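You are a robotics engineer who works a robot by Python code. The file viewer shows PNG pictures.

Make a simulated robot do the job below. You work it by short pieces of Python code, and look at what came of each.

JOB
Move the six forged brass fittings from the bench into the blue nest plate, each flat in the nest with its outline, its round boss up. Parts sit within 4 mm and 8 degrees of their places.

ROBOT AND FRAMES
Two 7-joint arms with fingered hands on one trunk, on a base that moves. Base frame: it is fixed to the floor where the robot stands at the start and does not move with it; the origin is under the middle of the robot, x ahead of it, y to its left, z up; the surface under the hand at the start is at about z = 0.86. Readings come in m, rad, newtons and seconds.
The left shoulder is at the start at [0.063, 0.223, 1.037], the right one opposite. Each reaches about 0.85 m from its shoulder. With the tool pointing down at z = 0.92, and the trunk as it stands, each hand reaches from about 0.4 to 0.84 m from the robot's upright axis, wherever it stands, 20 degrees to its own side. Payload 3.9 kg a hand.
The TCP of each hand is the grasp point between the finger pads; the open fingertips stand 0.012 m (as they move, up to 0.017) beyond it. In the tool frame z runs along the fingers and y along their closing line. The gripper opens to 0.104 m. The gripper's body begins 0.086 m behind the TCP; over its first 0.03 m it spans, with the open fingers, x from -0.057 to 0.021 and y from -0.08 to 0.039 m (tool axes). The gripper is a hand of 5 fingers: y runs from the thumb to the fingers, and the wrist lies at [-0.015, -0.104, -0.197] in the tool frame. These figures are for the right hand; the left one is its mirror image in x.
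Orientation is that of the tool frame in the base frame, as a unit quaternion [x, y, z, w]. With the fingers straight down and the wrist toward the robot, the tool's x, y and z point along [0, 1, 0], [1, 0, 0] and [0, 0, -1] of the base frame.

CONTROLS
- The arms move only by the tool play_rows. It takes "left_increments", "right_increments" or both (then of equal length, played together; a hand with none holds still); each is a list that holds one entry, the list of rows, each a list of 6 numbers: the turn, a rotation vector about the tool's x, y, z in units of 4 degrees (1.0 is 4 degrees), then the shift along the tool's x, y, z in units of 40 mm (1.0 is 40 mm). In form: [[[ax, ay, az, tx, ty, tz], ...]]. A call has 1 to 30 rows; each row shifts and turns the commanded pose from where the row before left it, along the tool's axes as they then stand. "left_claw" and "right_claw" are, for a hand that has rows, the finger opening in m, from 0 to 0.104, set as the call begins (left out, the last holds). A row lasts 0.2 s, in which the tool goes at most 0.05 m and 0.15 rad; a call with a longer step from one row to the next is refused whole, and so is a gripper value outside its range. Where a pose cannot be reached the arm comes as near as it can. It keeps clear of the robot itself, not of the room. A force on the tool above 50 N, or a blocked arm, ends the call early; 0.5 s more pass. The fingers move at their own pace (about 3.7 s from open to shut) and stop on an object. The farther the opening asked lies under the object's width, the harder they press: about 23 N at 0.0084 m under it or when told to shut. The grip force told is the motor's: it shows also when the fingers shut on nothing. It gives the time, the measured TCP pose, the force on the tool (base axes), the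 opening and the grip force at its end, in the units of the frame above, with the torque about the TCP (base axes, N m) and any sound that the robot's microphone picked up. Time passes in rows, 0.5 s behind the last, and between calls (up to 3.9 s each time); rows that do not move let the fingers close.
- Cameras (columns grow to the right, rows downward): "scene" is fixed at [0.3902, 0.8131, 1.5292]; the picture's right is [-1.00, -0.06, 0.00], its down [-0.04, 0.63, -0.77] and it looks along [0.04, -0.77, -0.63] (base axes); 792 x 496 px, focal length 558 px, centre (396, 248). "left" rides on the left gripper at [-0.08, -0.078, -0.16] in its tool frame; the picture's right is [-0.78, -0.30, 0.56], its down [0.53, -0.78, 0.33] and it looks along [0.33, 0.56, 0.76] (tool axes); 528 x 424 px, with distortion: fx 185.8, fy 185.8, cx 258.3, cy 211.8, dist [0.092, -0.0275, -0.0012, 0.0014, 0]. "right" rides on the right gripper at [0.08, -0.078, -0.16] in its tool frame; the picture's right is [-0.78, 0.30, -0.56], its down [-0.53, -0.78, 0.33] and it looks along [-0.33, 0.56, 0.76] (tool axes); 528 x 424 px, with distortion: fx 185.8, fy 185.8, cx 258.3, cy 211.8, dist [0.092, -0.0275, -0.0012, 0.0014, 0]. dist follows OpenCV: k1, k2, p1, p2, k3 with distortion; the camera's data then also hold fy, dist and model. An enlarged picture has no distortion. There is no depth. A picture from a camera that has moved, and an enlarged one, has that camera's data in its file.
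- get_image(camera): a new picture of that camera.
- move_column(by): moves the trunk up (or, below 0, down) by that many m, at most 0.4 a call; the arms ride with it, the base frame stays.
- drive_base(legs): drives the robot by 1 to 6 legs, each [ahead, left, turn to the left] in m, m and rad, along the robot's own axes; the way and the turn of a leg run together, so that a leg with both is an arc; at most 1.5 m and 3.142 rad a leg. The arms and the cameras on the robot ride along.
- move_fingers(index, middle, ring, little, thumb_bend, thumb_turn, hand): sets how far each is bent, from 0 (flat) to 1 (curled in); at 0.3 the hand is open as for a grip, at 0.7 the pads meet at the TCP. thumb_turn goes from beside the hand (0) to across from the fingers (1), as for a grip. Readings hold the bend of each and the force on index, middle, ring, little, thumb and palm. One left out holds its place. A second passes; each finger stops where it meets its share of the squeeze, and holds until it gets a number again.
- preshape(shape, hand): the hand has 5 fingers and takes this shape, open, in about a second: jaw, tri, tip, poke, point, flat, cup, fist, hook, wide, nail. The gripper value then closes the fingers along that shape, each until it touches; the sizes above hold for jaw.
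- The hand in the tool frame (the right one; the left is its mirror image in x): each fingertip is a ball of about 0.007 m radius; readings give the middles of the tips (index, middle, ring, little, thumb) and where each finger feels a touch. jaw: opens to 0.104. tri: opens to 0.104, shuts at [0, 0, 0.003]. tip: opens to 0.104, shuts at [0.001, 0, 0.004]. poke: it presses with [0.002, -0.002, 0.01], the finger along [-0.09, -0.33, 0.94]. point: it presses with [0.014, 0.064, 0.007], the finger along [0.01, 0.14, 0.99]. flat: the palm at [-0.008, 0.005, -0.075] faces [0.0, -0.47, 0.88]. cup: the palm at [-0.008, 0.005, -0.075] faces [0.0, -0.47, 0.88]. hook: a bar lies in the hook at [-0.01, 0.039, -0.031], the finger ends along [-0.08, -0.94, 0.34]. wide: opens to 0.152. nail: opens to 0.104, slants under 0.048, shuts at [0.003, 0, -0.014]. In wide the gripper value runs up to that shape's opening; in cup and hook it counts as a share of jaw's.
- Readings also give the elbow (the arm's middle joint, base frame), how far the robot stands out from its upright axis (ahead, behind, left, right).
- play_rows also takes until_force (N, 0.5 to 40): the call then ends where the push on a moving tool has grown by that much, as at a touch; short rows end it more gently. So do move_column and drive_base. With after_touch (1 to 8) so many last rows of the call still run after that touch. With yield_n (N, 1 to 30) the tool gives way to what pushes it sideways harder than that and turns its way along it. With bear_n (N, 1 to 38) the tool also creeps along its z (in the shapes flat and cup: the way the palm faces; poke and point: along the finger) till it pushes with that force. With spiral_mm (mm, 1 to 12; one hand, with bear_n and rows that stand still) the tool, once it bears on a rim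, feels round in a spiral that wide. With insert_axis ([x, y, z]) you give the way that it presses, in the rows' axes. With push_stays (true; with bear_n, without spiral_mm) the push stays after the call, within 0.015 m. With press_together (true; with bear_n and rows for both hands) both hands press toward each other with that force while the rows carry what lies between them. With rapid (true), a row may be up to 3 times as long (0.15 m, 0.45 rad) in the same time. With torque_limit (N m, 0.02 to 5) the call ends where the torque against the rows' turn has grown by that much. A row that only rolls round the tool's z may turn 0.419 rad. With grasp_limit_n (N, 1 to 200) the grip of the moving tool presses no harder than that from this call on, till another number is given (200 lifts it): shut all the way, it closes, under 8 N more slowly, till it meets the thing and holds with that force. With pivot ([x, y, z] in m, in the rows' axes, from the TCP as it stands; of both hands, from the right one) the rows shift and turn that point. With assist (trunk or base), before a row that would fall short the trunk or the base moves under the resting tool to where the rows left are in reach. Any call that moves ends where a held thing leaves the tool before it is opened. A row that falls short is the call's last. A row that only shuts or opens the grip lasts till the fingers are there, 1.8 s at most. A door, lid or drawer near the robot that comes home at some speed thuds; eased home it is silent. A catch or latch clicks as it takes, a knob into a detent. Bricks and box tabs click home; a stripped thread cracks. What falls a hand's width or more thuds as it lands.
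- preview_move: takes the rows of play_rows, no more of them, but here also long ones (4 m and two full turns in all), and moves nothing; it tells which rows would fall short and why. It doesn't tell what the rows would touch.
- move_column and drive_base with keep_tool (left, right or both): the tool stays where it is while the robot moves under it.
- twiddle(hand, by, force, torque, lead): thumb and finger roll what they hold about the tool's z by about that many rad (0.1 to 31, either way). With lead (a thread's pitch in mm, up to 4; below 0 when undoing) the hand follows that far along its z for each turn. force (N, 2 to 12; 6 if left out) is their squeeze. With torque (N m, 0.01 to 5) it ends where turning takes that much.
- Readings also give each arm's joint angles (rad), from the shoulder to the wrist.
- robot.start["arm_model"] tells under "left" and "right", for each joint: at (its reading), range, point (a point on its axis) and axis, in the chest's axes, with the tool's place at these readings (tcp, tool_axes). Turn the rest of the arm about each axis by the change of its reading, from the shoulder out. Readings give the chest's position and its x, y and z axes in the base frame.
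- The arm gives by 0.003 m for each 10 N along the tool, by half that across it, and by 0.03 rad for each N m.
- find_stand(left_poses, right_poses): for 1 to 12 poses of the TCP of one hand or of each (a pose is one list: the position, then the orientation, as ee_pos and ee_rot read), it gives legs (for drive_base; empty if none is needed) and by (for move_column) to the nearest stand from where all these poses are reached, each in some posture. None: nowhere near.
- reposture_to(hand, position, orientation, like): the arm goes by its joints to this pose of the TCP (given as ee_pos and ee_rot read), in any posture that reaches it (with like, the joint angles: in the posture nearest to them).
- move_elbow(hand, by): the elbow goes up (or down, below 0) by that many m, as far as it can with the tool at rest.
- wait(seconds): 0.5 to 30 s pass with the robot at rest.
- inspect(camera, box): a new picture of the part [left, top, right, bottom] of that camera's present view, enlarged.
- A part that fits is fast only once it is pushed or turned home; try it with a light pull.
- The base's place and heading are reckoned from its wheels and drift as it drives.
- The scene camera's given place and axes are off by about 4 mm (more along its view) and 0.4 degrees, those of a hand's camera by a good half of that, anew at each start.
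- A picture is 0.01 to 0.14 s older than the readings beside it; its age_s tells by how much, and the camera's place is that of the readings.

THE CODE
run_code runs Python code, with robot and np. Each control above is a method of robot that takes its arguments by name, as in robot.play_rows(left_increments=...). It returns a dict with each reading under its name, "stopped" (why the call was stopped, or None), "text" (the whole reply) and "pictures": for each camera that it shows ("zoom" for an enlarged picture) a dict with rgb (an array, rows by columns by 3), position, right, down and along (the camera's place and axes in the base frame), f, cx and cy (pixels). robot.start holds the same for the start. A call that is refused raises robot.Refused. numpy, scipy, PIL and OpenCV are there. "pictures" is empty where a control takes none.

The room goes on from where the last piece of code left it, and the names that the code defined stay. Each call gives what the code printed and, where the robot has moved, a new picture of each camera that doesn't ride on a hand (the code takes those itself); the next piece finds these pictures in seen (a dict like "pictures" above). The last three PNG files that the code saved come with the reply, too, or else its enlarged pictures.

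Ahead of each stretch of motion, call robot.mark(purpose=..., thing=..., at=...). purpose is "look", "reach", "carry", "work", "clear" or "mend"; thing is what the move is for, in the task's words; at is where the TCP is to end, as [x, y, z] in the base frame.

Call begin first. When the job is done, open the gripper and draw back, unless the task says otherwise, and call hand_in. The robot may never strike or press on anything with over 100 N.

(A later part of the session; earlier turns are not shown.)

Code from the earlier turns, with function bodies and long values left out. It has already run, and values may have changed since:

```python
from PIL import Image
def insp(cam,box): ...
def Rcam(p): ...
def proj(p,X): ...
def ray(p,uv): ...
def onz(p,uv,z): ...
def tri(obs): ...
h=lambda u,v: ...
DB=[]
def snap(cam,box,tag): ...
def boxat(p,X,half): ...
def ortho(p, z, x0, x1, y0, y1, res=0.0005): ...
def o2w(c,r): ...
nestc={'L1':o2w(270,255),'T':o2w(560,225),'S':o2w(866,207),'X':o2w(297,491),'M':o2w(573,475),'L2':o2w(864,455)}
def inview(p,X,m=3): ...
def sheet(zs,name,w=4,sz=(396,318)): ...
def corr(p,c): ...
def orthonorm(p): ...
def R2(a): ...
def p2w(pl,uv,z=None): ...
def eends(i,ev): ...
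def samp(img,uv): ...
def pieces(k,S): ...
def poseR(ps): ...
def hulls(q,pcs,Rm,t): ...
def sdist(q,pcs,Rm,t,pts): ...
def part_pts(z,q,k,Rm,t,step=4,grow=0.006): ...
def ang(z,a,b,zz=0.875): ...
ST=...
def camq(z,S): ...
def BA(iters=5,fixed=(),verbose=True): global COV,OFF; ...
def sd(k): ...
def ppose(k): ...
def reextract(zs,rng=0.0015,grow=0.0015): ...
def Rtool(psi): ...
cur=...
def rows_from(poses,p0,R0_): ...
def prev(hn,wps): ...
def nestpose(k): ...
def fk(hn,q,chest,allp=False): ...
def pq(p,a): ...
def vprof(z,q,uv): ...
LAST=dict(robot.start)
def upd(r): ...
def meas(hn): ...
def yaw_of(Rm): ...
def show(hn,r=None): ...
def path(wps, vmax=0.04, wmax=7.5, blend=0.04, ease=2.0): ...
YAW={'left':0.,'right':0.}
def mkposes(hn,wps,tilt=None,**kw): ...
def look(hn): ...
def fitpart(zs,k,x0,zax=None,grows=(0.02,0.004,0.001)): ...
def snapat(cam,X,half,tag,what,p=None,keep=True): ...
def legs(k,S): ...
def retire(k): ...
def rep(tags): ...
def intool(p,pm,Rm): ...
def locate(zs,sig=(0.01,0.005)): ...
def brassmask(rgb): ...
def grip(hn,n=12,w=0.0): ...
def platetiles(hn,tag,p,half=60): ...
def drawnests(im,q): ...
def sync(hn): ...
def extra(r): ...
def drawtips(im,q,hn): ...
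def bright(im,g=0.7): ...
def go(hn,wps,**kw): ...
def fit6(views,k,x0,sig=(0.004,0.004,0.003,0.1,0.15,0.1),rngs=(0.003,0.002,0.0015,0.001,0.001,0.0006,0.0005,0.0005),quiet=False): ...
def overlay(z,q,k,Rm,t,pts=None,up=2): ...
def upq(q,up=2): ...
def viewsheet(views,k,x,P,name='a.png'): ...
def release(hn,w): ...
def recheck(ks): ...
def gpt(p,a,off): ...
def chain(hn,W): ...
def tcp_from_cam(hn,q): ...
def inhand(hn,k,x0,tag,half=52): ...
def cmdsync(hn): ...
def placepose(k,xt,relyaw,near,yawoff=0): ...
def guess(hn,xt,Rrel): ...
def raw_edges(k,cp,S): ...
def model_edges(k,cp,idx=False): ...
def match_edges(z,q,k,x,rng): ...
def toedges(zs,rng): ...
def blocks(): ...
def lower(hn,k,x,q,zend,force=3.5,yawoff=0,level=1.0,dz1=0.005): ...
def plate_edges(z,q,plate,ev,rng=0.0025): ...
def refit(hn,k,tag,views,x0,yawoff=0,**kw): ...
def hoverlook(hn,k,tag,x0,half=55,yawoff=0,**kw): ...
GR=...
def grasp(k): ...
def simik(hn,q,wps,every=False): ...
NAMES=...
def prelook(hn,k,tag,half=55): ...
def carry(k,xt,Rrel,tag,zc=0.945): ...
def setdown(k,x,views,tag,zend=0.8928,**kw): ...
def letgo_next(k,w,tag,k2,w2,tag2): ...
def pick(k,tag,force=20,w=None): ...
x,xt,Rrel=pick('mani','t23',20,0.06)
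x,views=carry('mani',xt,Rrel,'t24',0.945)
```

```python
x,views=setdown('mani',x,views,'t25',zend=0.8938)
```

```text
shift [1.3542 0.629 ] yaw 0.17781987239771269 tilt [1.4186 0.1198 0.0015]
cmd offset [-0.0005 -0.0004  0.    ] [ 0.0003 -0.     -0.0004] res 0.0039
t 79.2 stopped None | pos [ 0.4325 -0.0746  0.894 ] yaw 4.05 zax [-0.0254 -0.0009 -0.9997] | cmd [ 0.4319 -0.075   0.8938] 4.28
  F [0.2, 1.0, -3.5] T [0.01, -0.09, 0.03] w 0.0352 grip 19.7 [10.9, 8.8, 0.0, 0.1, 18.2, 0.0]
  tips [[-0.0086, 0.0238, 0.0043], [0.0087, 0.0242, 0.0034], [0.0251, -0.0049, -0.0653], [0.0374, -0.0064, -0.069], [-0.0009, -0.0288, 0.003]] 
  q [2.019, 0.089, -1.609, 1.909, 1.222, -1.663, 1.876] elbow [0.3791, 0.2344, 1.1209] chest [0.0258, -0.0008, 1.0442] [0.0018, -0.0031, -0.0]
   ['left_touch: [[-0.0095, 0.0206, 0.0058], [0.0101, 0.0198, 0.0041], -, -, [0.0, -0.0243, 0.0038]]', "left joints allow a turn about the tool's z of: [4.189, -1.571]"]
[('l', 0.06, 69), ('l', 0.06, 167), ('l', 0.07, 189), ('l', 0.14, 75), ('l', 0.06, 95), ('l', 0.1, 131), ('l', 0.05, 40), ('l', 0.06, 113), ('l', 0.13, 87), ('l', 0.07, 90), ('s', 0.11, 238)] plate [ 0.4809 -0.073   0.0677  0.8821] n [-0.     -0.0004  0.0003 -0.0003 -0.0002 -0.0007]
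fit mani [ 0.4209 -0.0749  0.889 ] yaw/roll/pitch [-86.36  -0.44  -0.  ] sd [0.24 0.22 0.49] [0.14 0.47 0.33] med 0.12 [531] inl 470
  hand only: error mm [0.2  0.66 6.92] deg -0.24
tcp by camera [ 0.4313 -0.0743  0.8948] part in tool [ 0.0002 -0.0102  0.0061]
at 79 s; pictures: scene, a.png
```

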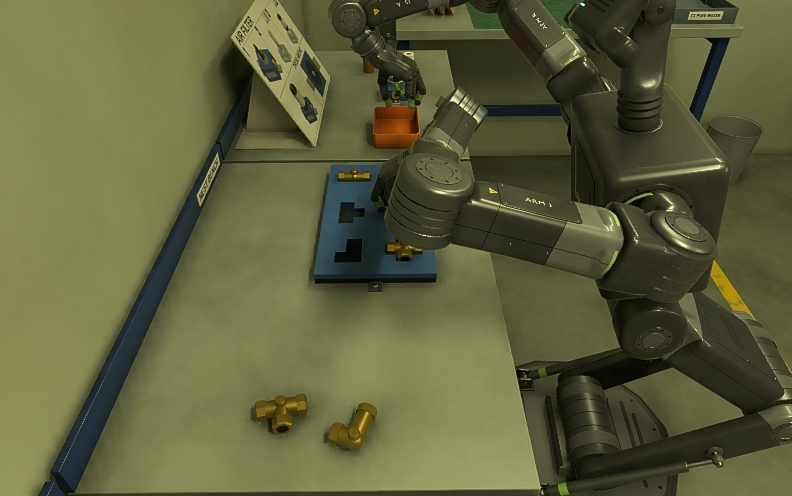

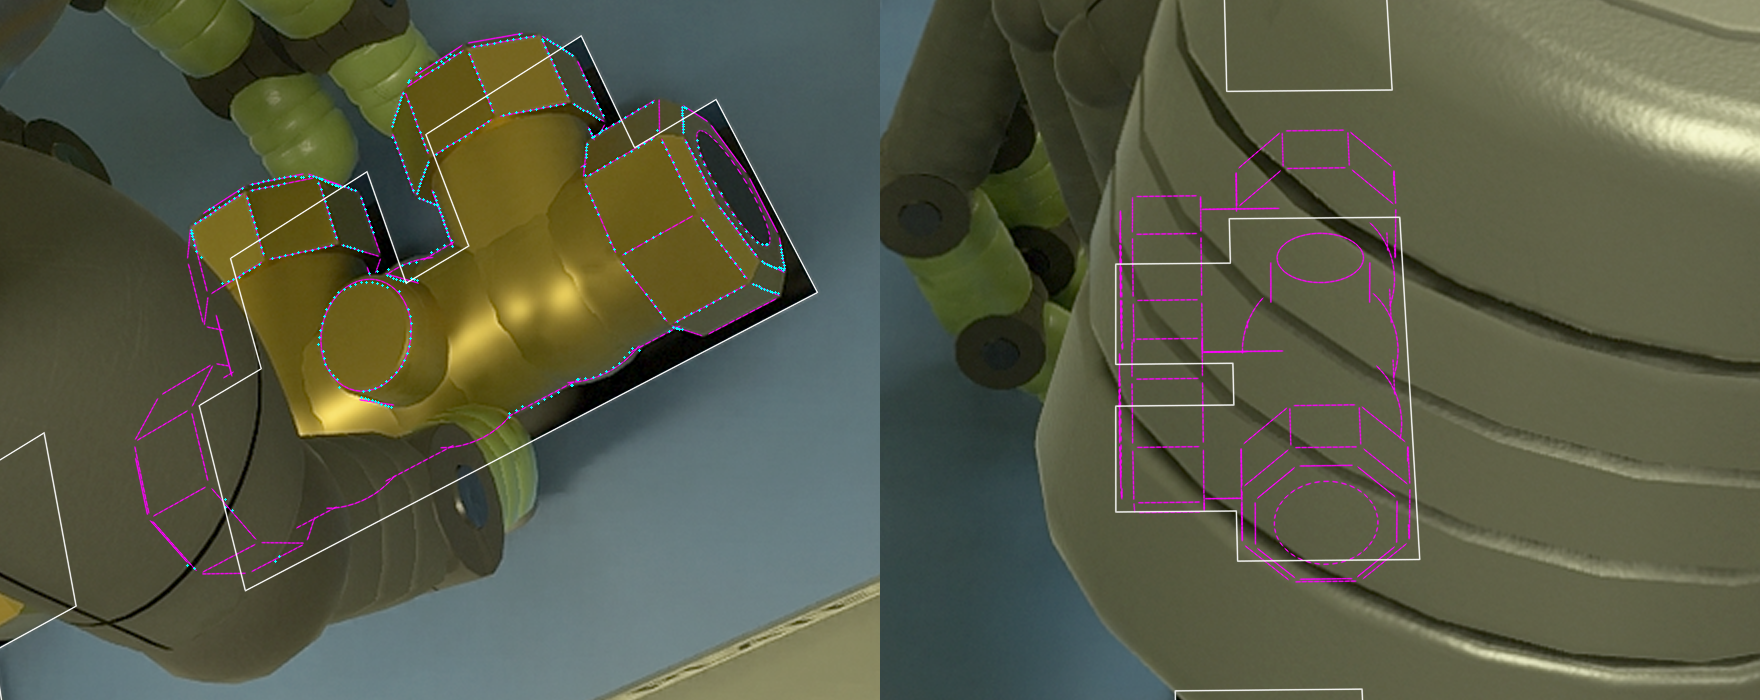

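```python
print(letgo_next('mani',0.053,'t26','tee',0.062,'t27'))
```

```text
t 80.8 stopped None | pos [ 0.4323 -0.0746  0.8938] yaw 3.97 zax [-0.0241  0.0006 -0.9997] | cmd [ 0.4319 -0.075   0.8938] 4.28
  F [-0.2, 0.3, 3.2] T [-0.02, -0.08, 0.02] w 0.0567 grip 0.1 [1.4, 1.3, 0.0, 0.0, 0.0, 0.0]
  tips [[-0.0095, 0.0375, 0.0043], [0.0075, 0.0357, 0.0032], [0.0247, -0.0066, -0.0564], [0.0358, -0.0082, -0.063], [0.0001, -0.0347, 0.002]] 
  q [2.018, 0.089, -1.611, 1.909, 1.218, -1.663, 1.874] elbow [0.3792, 0.2304, 1.1221] chest [0.0258, -0.0025, 1.0445] [0.0018, -0.0031, -0.0]
   ['left_touch: [[-0.0125, 0.039, 0.0115], [0.0125, 0.0357, 0.0126], -, -, -]', "left joints allow a turn about the tool's z of: [4.189, -1.571]"]
[('l', 0.06, 73), ('l', 0.07, 165), ('l', 0.06, 183), ('l', 0.1, 84), ('l', 0.08, 102), ('l', 0.09, 131), ('l', 0.05, 35), ('l', 0.07, 112), ('l', 0.15, 84), ('l', 0.09, 96), ('s', 0.11, 256)] plate [ 0.4809 -0.073   0.0677  0.8821] n [ 0.0002 -0.0002 -0.0002 -0.0002 -0.0001 -0.0007]
fit mani [ 0.4211 -0.075   0.8851] yaw/roll/pitch [-86.33  -0.08  -0.03] sd [0.21 0.21 0.43] [0.14 0.46 0.34] med 0.12 [575] inl 505
  hand only: error mm [0.35 0.53 3.05] deg -0.21
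tcp by camera [ 0.4311 -0.0744  0.8945] part in tool [ 0.0001 -0.0098  0.0097]
tee [0.5724 0.3724 0.2529] (array([0.5726, 0.3725, 0.2564]), np.float64(1.1192865598564197), [242])
t 85.7 stopped None | pos [0.5704 0.3839 0.9191] yaw -75.30 zax [-0.0059 -0.0008 -1.    ] | cmd [0.5698 0.3826 0.918 ] -75.51
  F [-1.7, -0.9, 0.3] T [0.03, -0.03, -0.01] w 0.0619 grip 0.1 [0.0, 0.0, 0.0, 0.0, 0.0, 0.0]
  tips [[-0.0082, 0.038, 0.004], [0.0085, 0.0393, 0.0038], [0.0257, -0.0074, -0.0564], [0.0366, -0.0082, -0.0626], [0.0017, -0.0387, 0.0027]] 
  q [1.789, 0.979, -1.326, 1.047, 2.059, -1.585, -1.176] elbow [0.261, 0.483, 1.0459] chest [0.0274, -0.0005, 1.0424] [0.0018, -0.0031, -0.0]
   ["left joints allow a turn about the tool's z of: [0.698, -4.014]"]
fit tee [0.5723 0.372  0.8724] yaw/roll/pitch [14.52  0.01  0.05] sd [0.23 0.13 0.43] [0.18 0.32 0.33] med 0.13 [742] inl 684
model [0.5722 0.3722 0.8731] 14.504464787902988 score 643.238525038865
ok True part [0.5722 0.3723 0.2532] tcp by cam [0.5712 0.3846 0.9176] in tool [-0.0019  0.0121  0.0445] n [ 0.0003 -0.0006  0.0001  0.0005  0.0021 -0.0001] cc [-0.0011 -0.0004 -0.0003  0.0015 -0.0021  0.0033]
True
at 86 s; pictures: scene, b.png, a.png
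```

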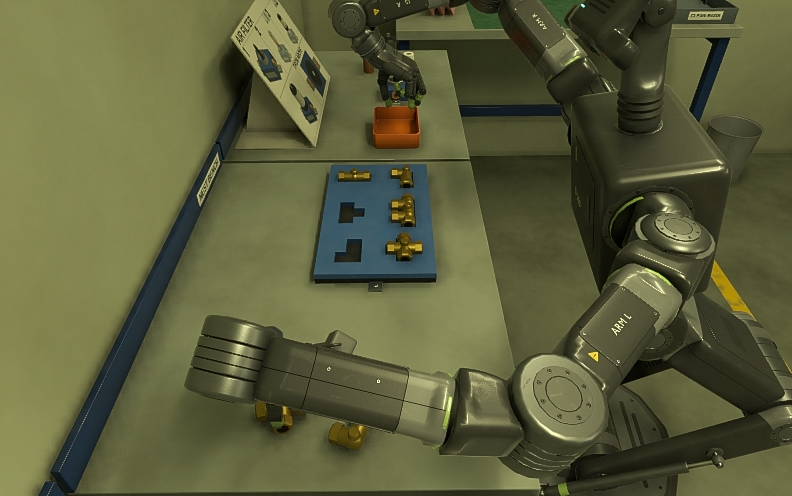

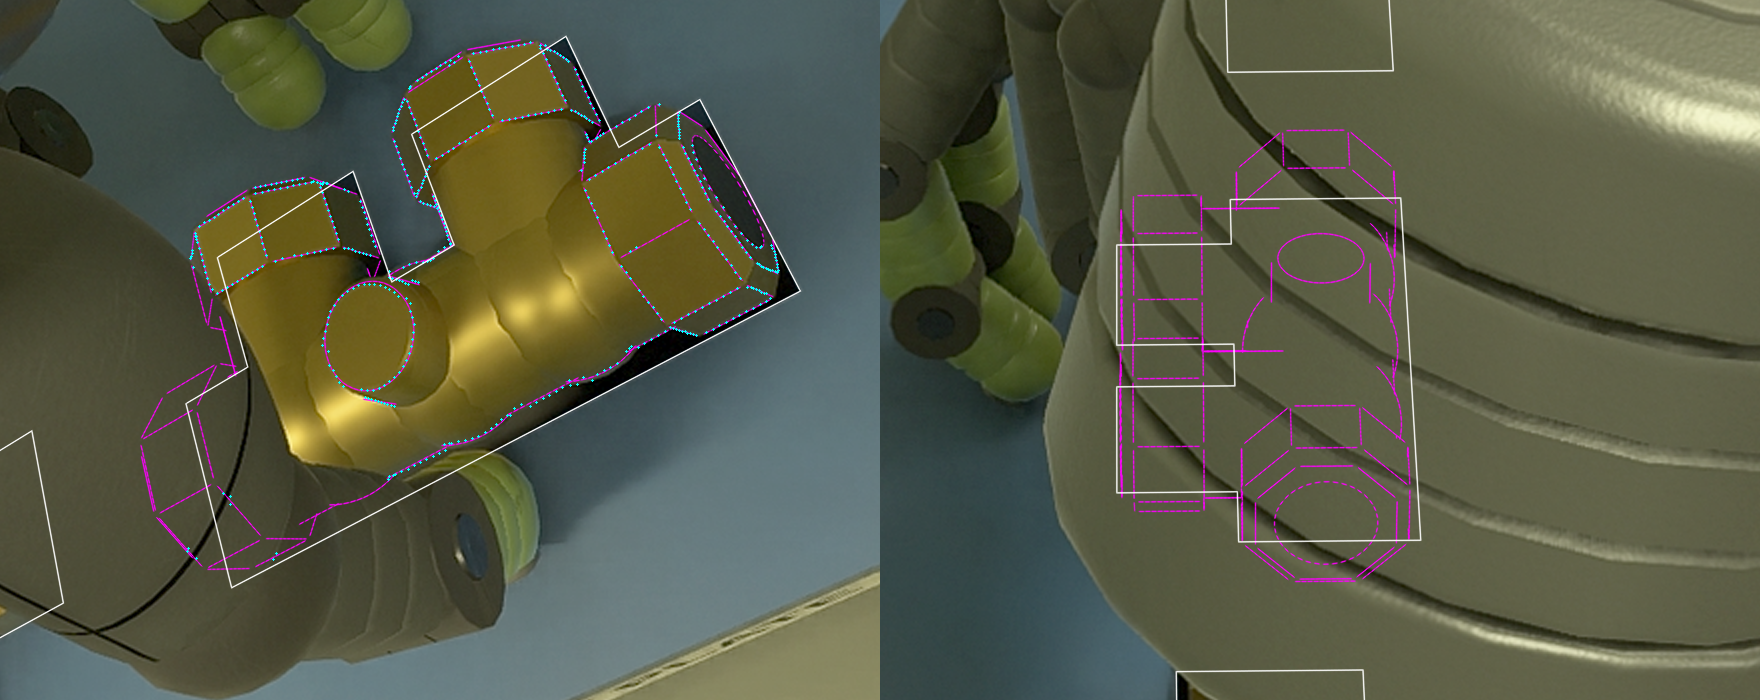

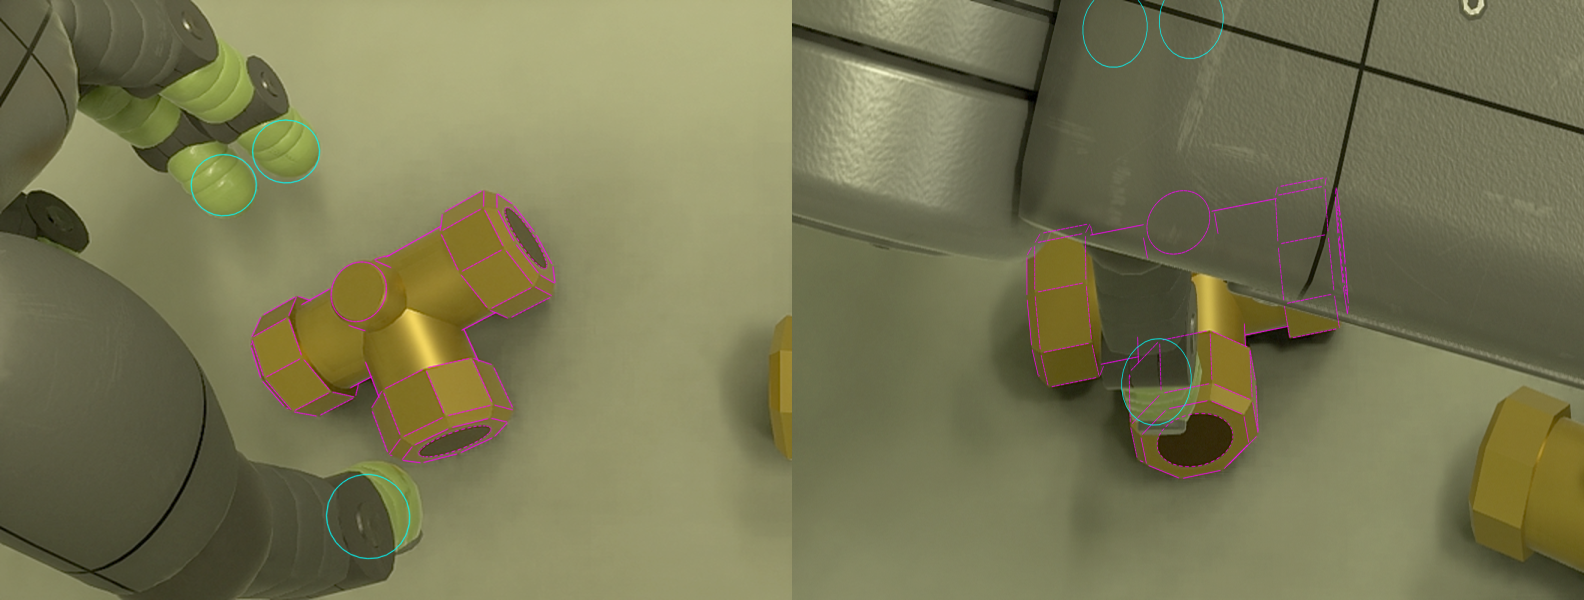

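```python
GR['tee']['off']=[-0.0008,0.0095];GR['tee']['dz']=0.006
x,xt,Rrel=pick('tee','t28',20)
```

```text
t 87.1 stopped None | pos [0.5702 0.3822 0.8802] yaw -75.30 zax [-0.0059 -0.0008 -1.    ] | cmd [0.569  0.3813 0.8791] -75.49
  F [0.0, -0.4, 0.3] T [-0.01, 0.04, -0.02] w 0.0619 grip 0.0 [0.0, 0.0, 0.1, 0.0, 0.0, 0.0]
  tips [[-0.0082, 0.038, 0.004], [0.0085, 0.0393, 0.0038], [0.0257, -0.0074, -0.0564], [0.0366, -0.0082, -0.0626], [0.0017, -0.0387, 0.0027]] 
  q [1.703, 1.0, -1.318, 1.087, 2.054, -1.515, -1.204] elbow [0.2575, 0.4889, 1.0324] chest [0.0274, -0.0005, 1.0424] [0.0018, -0.0031, -0.0]
   ["left joints allow a turn about the tool's z of: [0.698, -4.189]"]
t 88.9 stopped None | pos [0.5703 0.382  0.8797] yaw -75.18 zax [-0.0059 -0.0008 -1.    ] | cmd [0.569  0.3813 0.8791] -75.49
  F [-0.2, 0.0, 0.3] T [0.0, -0.02, 0.03] w 0.0375 grip 20.1 [9.3, 9.7, 0.1, 0.0, 19.2, 0.0]
  tips [[-0.0092, 0.0246, 0.0039], [0.0095, 0.0267, 0.0046], [0.0246, -0.0077, -0.0613], [0.0344, -0.0082, -0.0674], [-0.0001, -0.0297, 0.0031]] 
  q [1.702, 0.998, -1.318, 1.087, 2.054, -1.513, -1.204] elbow [0.2585, 0.4863, 1.0297] chest [0.0274, -0.0004, 1.0424] [0.0018, -0.0031, -0.0]
   ['left_touch: [[-0.0091, 0.0206, 0.0046], [0.0097, 0.0207, 0.0038], -, -, [0.0003, -0.0245, 0.0031]]', "left joints allow a turn about the tool's z of: [0.698, -4.189]"]
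fit tee [0.5727 0.3703 0.8739] yaw/roll/pitch [14.37 -0.04  0.01] sd [0.22 0.15 0.36] [0.21 0.36 0.35] med 0.13 [604] inl 566
tcp by camera [0.5711 0.3806 0.88  ] part in tool [-0.001   0.0104  0.0062] rel yaw 89.58876907155387
at 89 s; pictures: scene, a.png
```

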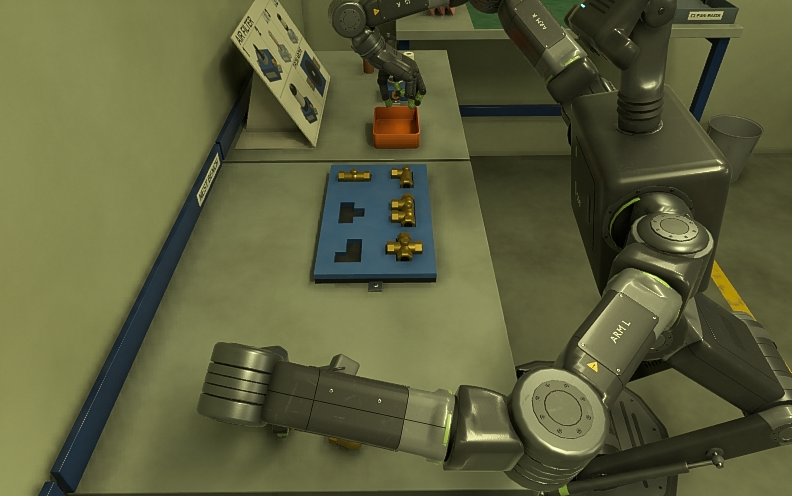

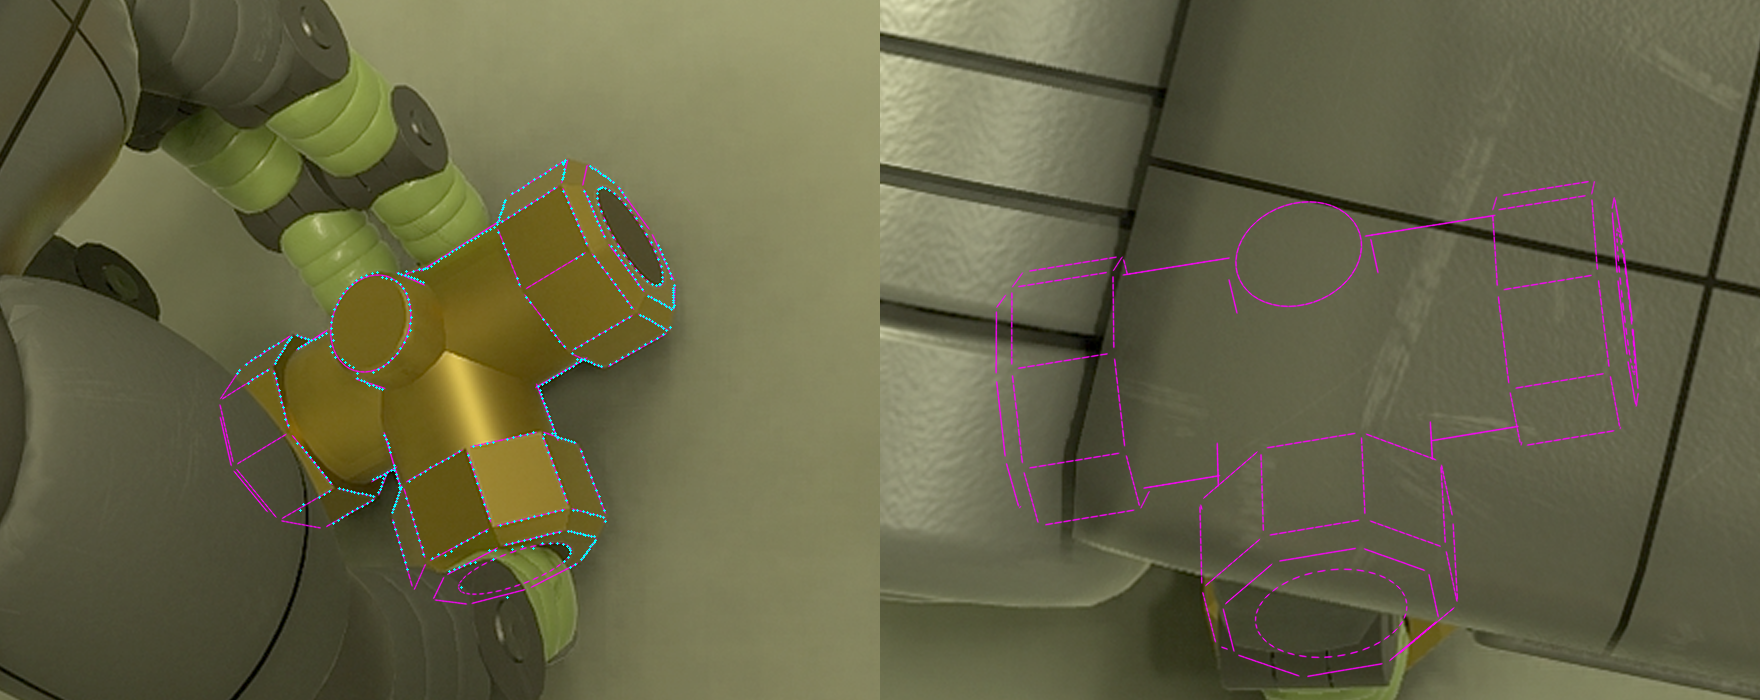

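```python
x,views=carry('tee',xt,Rrel,'t29',0.94)
```

```text
t 94.8 stopped None | pos [ 0.5314 -0.0701  0.9097] yaw 4.30 zax [ 0.0029 -0.0027 -1.    ] | cmd [ 0.53   -0.0693  0.9092] 4.31
  F [-0.1, 1.1, -4.0] T [0.03, 0.03, 0.0] w 0.0364 grip 19.9 [9.3, 9.8, 0.0, 0.1, 19.1, 0.0]
  tips [[-0.0098, 0.0257, 0.0042], [0.0081, 0.0262, 0.0029], [0.0254, -0.0046, -0.0648], [0.0366, -0.0068, -0.0702], [-0.0015, -0.0294, 0.003]] 
  q [1.988, 0.113, -1.614, 1.625, 1.148, -1.552, 1.595] elbow [0.3798, 0.2412, 1.1112] chest [0.0255, -0.0018, 1.0462] [0.0018, -0.0031, -0.0]
   ['left_touch: [[-0.0091, 0.0212, 0.0044], [0.0078, 0.0214, 0.0046], -, -, [-0.0024, -0.0249, 0.0034]]', "left joints allow a turn about the tool's z of: [2.793, -1.396]"]
[('l', 0.08, 97), ('l', 0.09, 93), ('l', 0.14, 132), ('l', 0.1, 153), ('l', 0.11, 45), ('l', 0.15, 43), ('l', 0.07, 82), ('l', 0.08, 57), ('l', 0.09, 95), ('s', 0.13, 162)] plate [ 0.4807 -0.0732  0.068   0.8821] n [-0.0005 -0.0008  0.0009  0.0008 -0.0004  0.0003]
fit tee [ 0.5398 -0.0699  0.9035] yaw/roll/pitch [93.94 -0.12 -0.47] sd [0.21 0.24 0.4 ] [0.23 0.37 0.39] med 0.09 [548] inl 511
  hand only: error mm [-0.59 -0.39 21.43] deg 0.04
fit tee [ 0.5399 -0.0698  0.9035] yaw/roll/pitch [93.91 -0.09 -0.51] sd [0.06 0.12 0.11] [0.15 0.26 0.28] med 0.15 [546, 472] inl 908
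  both: error mm [-0.53 -0.35 21.36] deg 0.01
tcp by camera [ 0.5293 -0.0693  0.9098] part in tool [-0.0014  0.0105  0.0064]
at 95 s; pictures: scene, a.png
```

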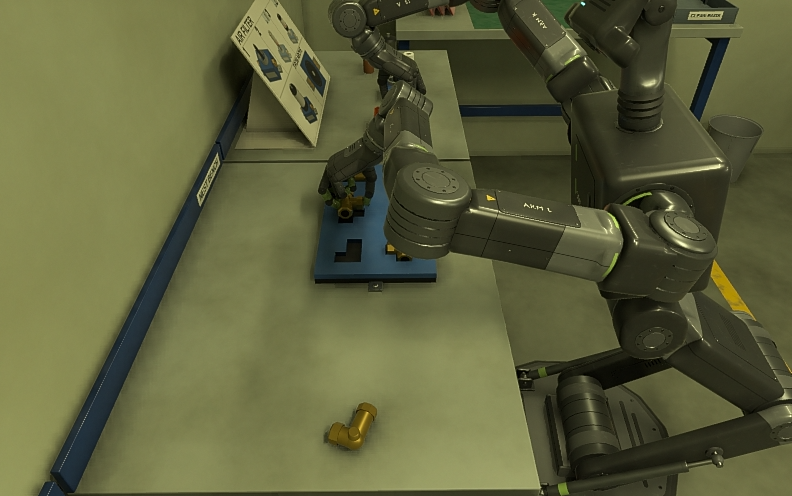

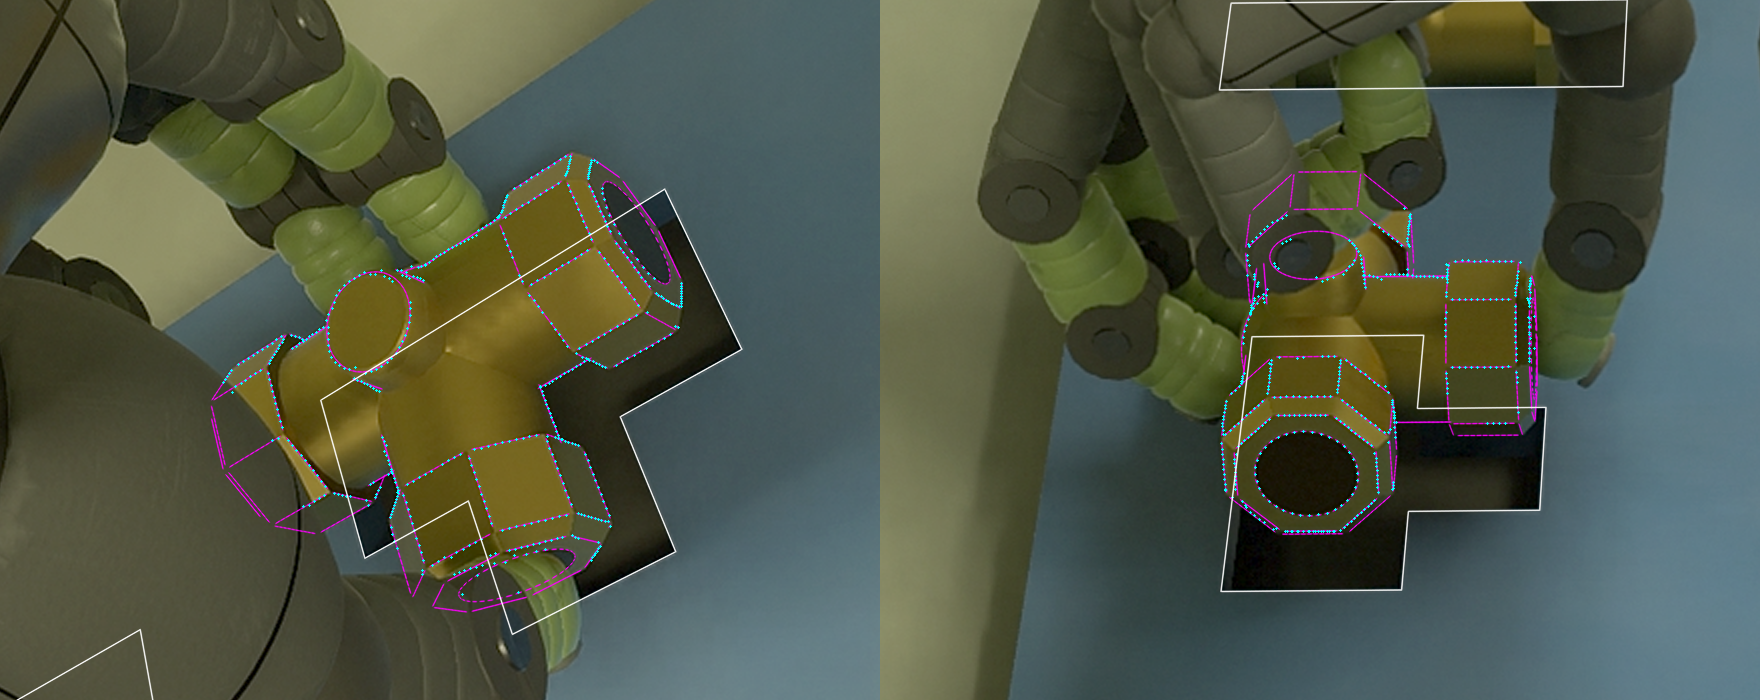

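```python
x,views=setdown('tee',x,views,'t30',zend=0.8938)
```

```text
shift [0.535  0.4146] yaw -0.013938339469311778 tilt [ 0.0929 -0.5118 -0.0004]
cmd offset [ 0.0003  0.0006 -0.0002] [ 0.      0.0003 -0.0002] res 0.004
t 96.5 stopped None | pos [ 0.5312 -0.068   0.8949] yaw 4.30 zax [ 0.0018 -0.0098 -0.9999] | cmd [ 0.5307 -0.0683  0.8936] 4.28
  F [-0.8, 0.4, -2.0] T [0.03, -0.03, 0.02] w 0.0369 grip 19.8 [10.4, 10.1, 0.0, 0.0, 19.2, 0.0]
  tips [[-0.0098, 0.0257, 0.0042], [0.0085, 0.026, 0.0033], [0.0251, -0.0044, -0.0649], [0.0367, -0.0061, -0.0702], [-0.0015, -0.0294, 0.003]] 
  q [1.958, 0.12, -1.628, 1.639, 1.121, -1.532, 1.614] elbow [0.385, 0.2397, 1.103] chest [0.0255, -0.0018, 1.0462] [0.0018, -0.0031, -0.0]
   ['left_touch: [[-0.0096, 0.0206, 0.0044], [0.0092, 0.0219, 0.0045], -, -, [-0.0011, -0.0245, 0.0025]]', "left joints allow a turn about the tool's z of: [2.793, -1.396]"]
[('l', 0.08, 74), ('l', 0.08, 73), ('l', 0.09, 120), ('l', 0.09, 133), ('l', 0.08, 37), ('l', 0.12, 41), ('l', 0.07, 69), ('l', 0.08, 51), ('l', 0.08, 78), ('s', 0.1, 147)] plate [ 0.4808 -0.0731  0.0681  0.8821] n [-0.0008 -0.0002 -0.0002  0.0004  0.0006 -0.0002]
fit tee [ 0.5404 -0.0684  0.8883] yaw/roll/pitch [94.82 -0.08  0.37] sd [0.21 0.23 0.39] [0.24 0.37 0.38] med 0.13 [556] inl 513
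  hand only: error mm [0.01 1.07 6.18] deg 0.92
fit tee [ 0.5404 -0.0684  0.8884] yaw/roll/pitch [94.79 -0.02  0.33] sd [0.06 0.12 0.12] [0.16 0.28 0.28] med 0.18 [551, 414] inl 872
  both: error mm [0.   1.03 6.25] deg 0.89
tcp by camera [ 0.53   -0.0679  0.8945] part in tool [-0.0012  0.0103  0.0062]
at 97 s; pictures: scene, a.png
```

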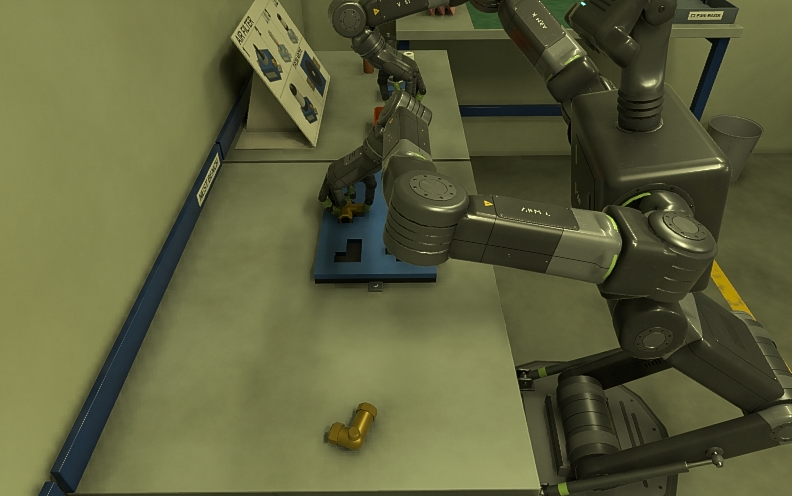

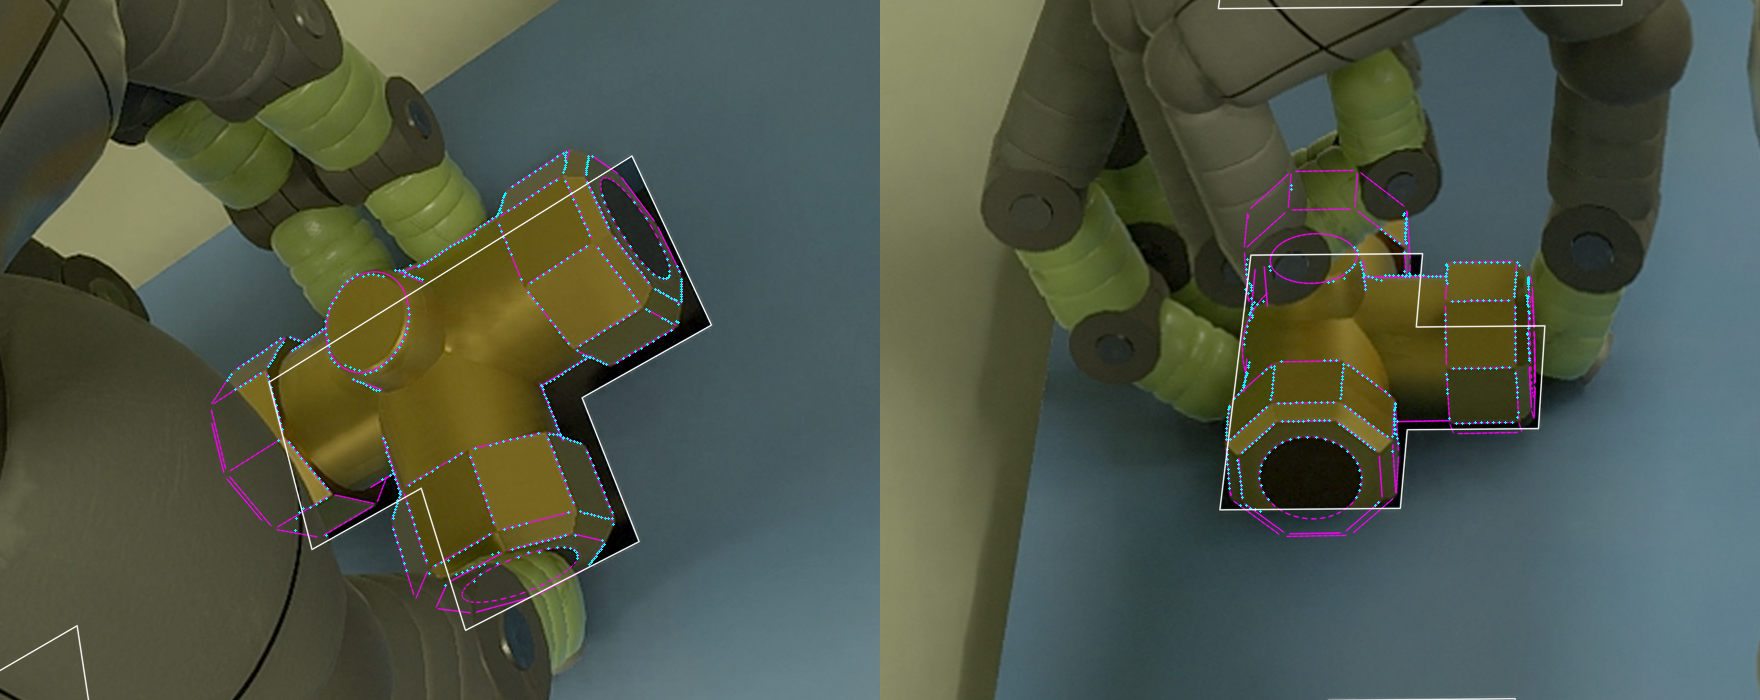

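```python
print(letgo_next('tee',0.055,'t31','elbB',0.078,'t32'))
```

```text
t 98.1 stopped None | pos [ 0.5311 -0.068   0.8948] yaw 4.30 zax [ 0.0018 -0.0098 -0.9999] | cmd [ 0.5307 -0.0683  0.8936] 4.28
  F [0.2, 0.0, 0.5] T [0.0, -0.02, 0.01] w 0.0573 grip 0.0 [0.1, 0.6, 0.0, 0.1, 0.1, 0.1]
  tips [[-0.0086, 0.033, 0.0045], [0.0087, 0.0378, 0.0041], [0.0246, -0.0074, -0.0571], [0.037, -0.0084, -0.0634], [0.0005, -0.0368, 0.0027]] 
  q [1.958, 0.12, -1.628, 1.639, 1.119, -1.532, 1.614] elbow [0.385, 0.2397, 1.103] chest [0.0251, -0.0018, 1.0462] [0.0018, -0.0031, -0.0]
   ['left_touch: [-, [0.0132, 0.0368, 0.0119], -, -, -]', "left joints allow a turn about the tool's z of: [2.793, -1.396]"]
[('l', 0.08, 67), ('l', 0.08, 73), ('l', 0.08, 122), ('l', 0.09, 132), ('l', 0.07, 38), ('l', 0.08, 41), ('l', 0.08, 67), ('l', 0.07, 51), ('l', 0.12, 75), ('s', 0.11, 159)] plate [ 0.4808 -0.0731  0.0682  0.8821] n [-0.0006 -0.     -0.0004  0.0004  0.0007 -0.    ]
fit tee [ 0.5395 -0.0686  0.8853] yaw/roll/pitch [94.65 -0.12  0.11] sd [0.21 0.26 0.41] [0.25 0.38 0.42] med 0.13 [563] inl 525
  hand only: error mm [-0.89  0.82  3.15] deg 0.74
fit tee [ 0.5395 -0.0686  0.8852] yaw/roll/pitch [94.66 -0.11  0.09] sd [0.06 0.13 0.13] [0.17 0.28 0.3 ] med 0.14 [564, 364] inl 842
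  both: error mm [-0.84  0.87  3.04] deg 0.75
tcp by camera [ 0.53   -0.068   0.8944] part in tool [-0.0013  0.0095  0.0092]
elbB [ 0.468   0.4146 -1.8536] (array([ 0.4679,  0.4147, -1.8511]), np.float64(0.8772740260618264), [228])
t 103.1 stopped None | pos [0.4622 0.3952 0.9172] yaw -106.33 zax [ 0.0017 -0.0023 -1.    ] | cmd [0.4647 0.3963 0.918 ] -106.20
  F [0.5, -0.3, 0.3] T [-0.02, -0.01, -0.03] w 0.0799 grip 0.0 [0.1, 0.0, 0.1, 0.0, 0.1, 0.1]
  tips [[-0.0089, 0.0455, 0.0032], [0.008, 0.0461, 0.0045], [0.0251, -0.0075, -0.0553], [0.0358, -0.0081, -0.0622], [0.0002, -0.0479, 0.0034]] 
  q [1.742, 1.155, -1.283, 1.318, 2.164, -1.859, -1.517] elbow [0.2118, 0.512, 1.0406] chest [0.0254, 0.0004, 1.0424] [0.0018, -0.0031, -0.0]
   ["left joints allow a turn about the tool's z of: [1.396, -4.363]"]
fit elbB [0.4685 0.4162 0.8735] yaw/roll/pitch [-106.61    1.27   -0.66] sd [0.26 0.33 0.71] [0.36 0.6  0.7 ] med 0.17 [439] inl 375
model [0.4669 0.4144 0.8731] -106.11601996292296 score 344.00010839607194
ok True part [ 0.4672  0.4146 -1.8526] tcp by cam [0.4656 0.396  0.9179] in tool [-0.0037 -0.0182  0.0448] n [ 0.0015  0.0013  0.0002 -0.0007  0.0026 -0.0005] cc [-0.0021 -0.0008 -0.0013  0.0018 -0.0019  0.003 ]
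True
at 103 s; pictures: scene, b.png, a.png
```

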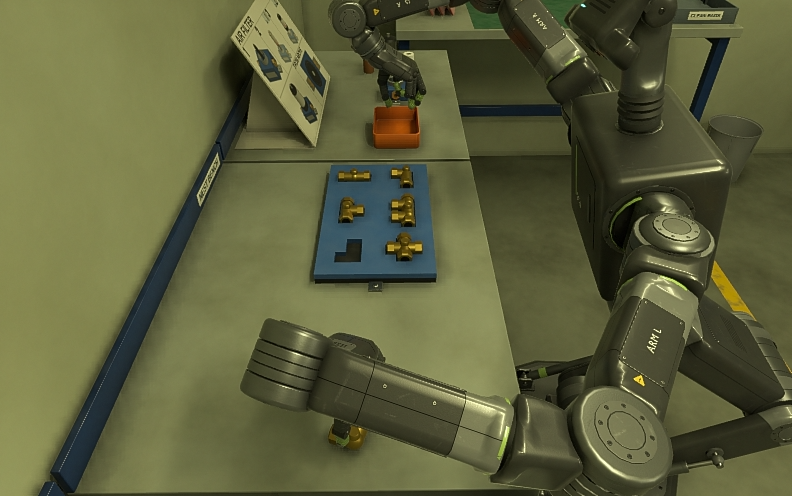

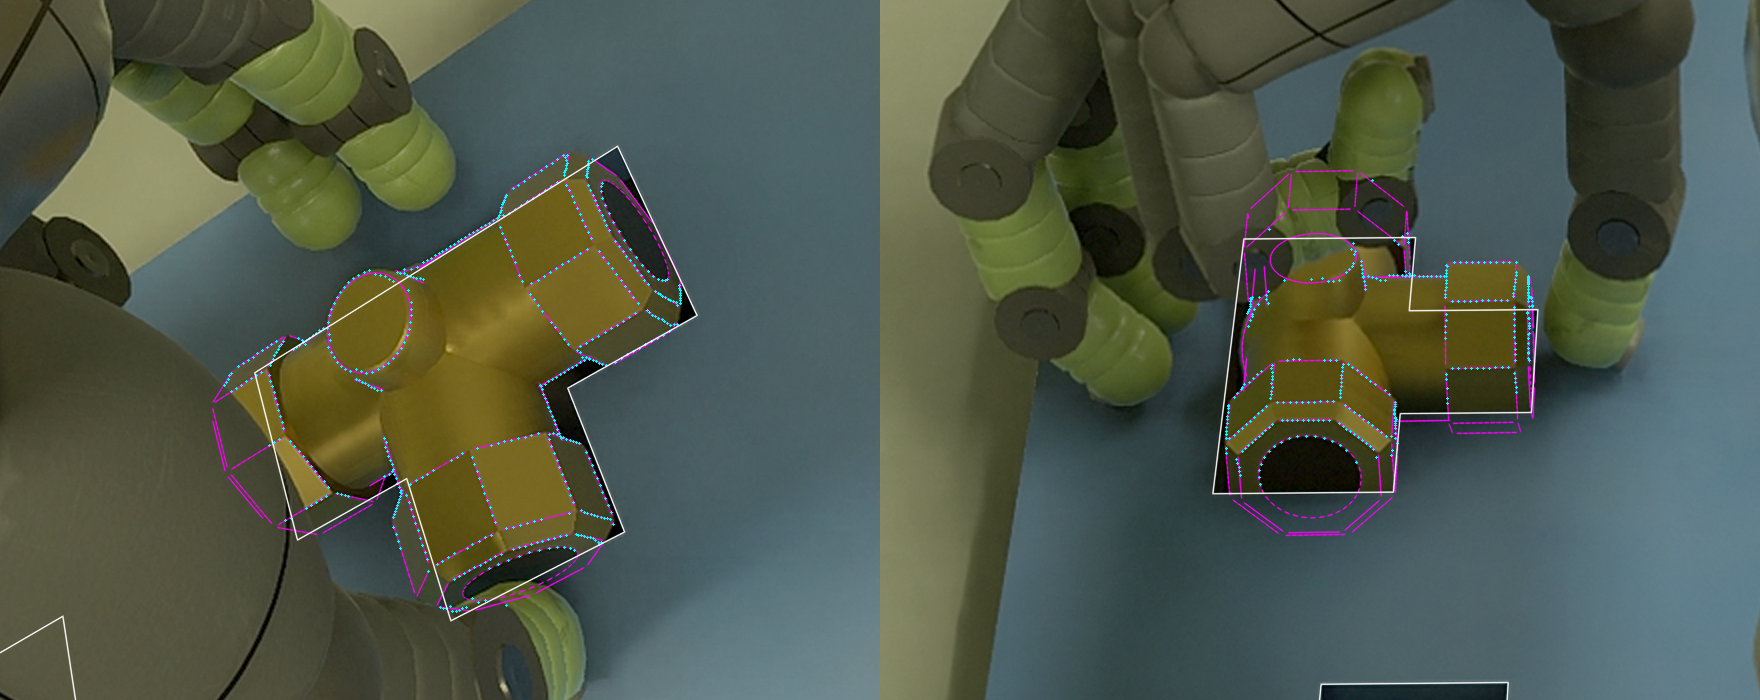

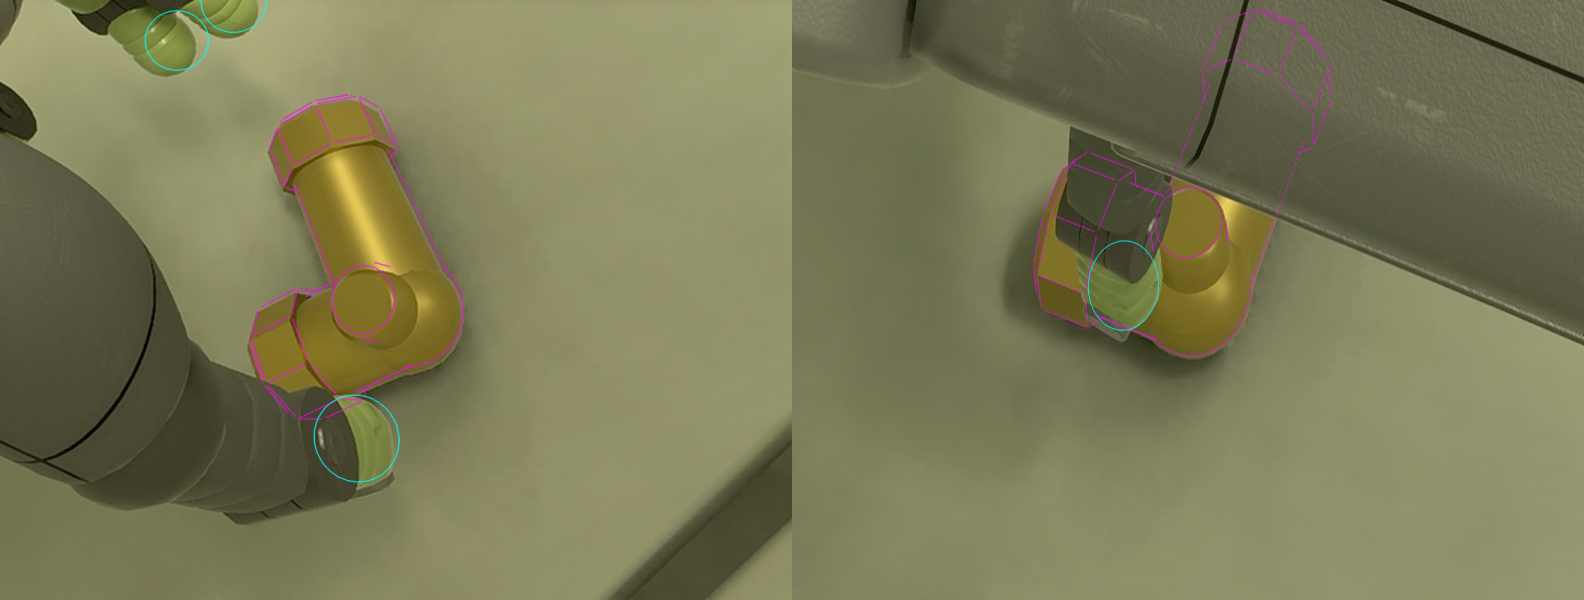

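```python
print([(name,float(np.median(np.abs(f(ST))).round(2)),len(f(ST))) for f,ks,rob,w,name in blocks() if rob and name[1] in('t32','t27','t22')])
for z in DB:
    if z['tag'] in('t32','t27'): z['pe']=np.zeros((0,3))
zs=[snapat('scene',[*nestc[k],0.882],41,'t33',k) for k in('L1','X','S','L2')];reextract(zs,0.003);BA(6,verbose=False,fixed=('sh',));rep(['t32','t33'])
za=[z for z in DB if z['tag']=='t32' and z['what']=='elbB'][0];q=camq(za,ST)
x,P=fit6([(za,q)],'elbB',[*ppose('elbB')[1],ST['p_elbB'][2],0,0],sig=(.004,.004,.002,.05,.003,.003));pm,Rm=tcp_from_cam('left',q);print(pm,(x[:3]-pm)@Rm,np.degrees(x[3])-yaw_of(Rm))
```

```text
[(('left', 't22', 'plate'), 0.09, 594), (('left', 't22', 'plate'), 0.08, 806), (('left', 't22', 'plate'), 0.09, 793), (('left', 't22', 'plate'), 0.09, 764), (('left', 't22', 'plate'), 0.09, 789), (('left', 't22', 'plate'), 0.08, 291), (('left', 't22', 'plate'), 0.09, 768), (('left', 't22', 'plate'), 0.09, 515), (('left', 't27', 'plate'), 0.11, 594), (('left', 't27', 'plate'), 0.12, 580), (('left', 't27', 'plate'), 0.09, 415), (('left', 't27', 'plate'), 0.09, 316), (('left', 't27', 'plate'), 0.1, 533), (('left', 't32', 'plate'), 0.21, 518), (('left', 't32', 'plate'), 0.2, 520), (('left', 't32', 'plate'), 0.24, 528), (('left', 't32', 'plate'), 0.22, 535), (('left', 't32', 'plate'), 0.2, 514), (('left', 't32', 'plate'), 0.22, 471), (('left', 't32', 'plate'), 0.2, 327), (('left', 't32', 'plate'), 0.19, 501), (('left', 't32', 'plate'), 0.18, 322), (('left', 't32', 'plate'), 0.21, 485), (('left', 't22', 'mani'), 0.2, 813), (('left', 't27', 'tee'), 0.21, 743), (('left', 't32', 'elbB'), 2.54, 440)]
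[('s', 'plate', 0.1, 383), ('s', 'plate', 0.11, 393), ('s', 'plate', 0.11, 395), ('s', 'plate', 0.11, 412), ('l', 'elbB', 0.34, 440)]
cc_scene [-0.0013 -0.006   0.002   0.0043  0.0059  0.0085] [0.0002 0.0008 0.0006 0.0009 0.0006 0.0006]
cc_left [-0.002  -0.0007 -0.0008  0.0017 -0.002   0.0031] [0.0006 0.0005 0.0008 0.0005 0.0004 0.0006]
cc_right [-0.002  -0.0017  0.0007  0.0004 -0.0029 -0.0028] [0.0009 0.0007 0.0008 0.0005 0.0004 0.0006]
plate [ 0.4806 -0.0732  0.0688  0.8821] [0.001  0.001  0.001  0.0007]
zax [0.8731] [0.0007]
p_elbA [ 0.6405  0.0985 -0.8237] [0.0003 0.0003 0.0016]
p_cross [ 0.4873  0.2479 -2.068 ] [0.0004 0.0003 0.0014]
p_tee [0.5717 0.3723 0.2541] [0.0005 0.0003 0.0016]
p_elbB [ 0.4676  0.4145 -1.8537] [0.0005 0.0003 0.0017]
p_mani [ 0.3535  0.3146 -2.5414] [0.0004 0.0004 0.0012]
p_str [ 0.7508 -0.1991  0.4651] [0.0003 0.0003 0.0018]
n_left_t32 [-0.0004  0.     -0.0002 -0.0001  0.0014 -0.0003] [0.001  0.001  0.001  0.0005 0.0006 0.0005]
fit elbB [0.4677 0.4145 0.8731] yaw/roll/pitch [-106.47    0.01   -0.  ] sd [0.22 0.3  0.58] [0.27 0.2  0.17] med 0.27 [431] inl 380
[0.4648 0.3956 0.9179] [-0.0026 -0.0189  0.0448] -0.10185707811585587
at 103 s; pictures: 851_zoom.png, 852_zoom.png, 853_zoom.png
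```

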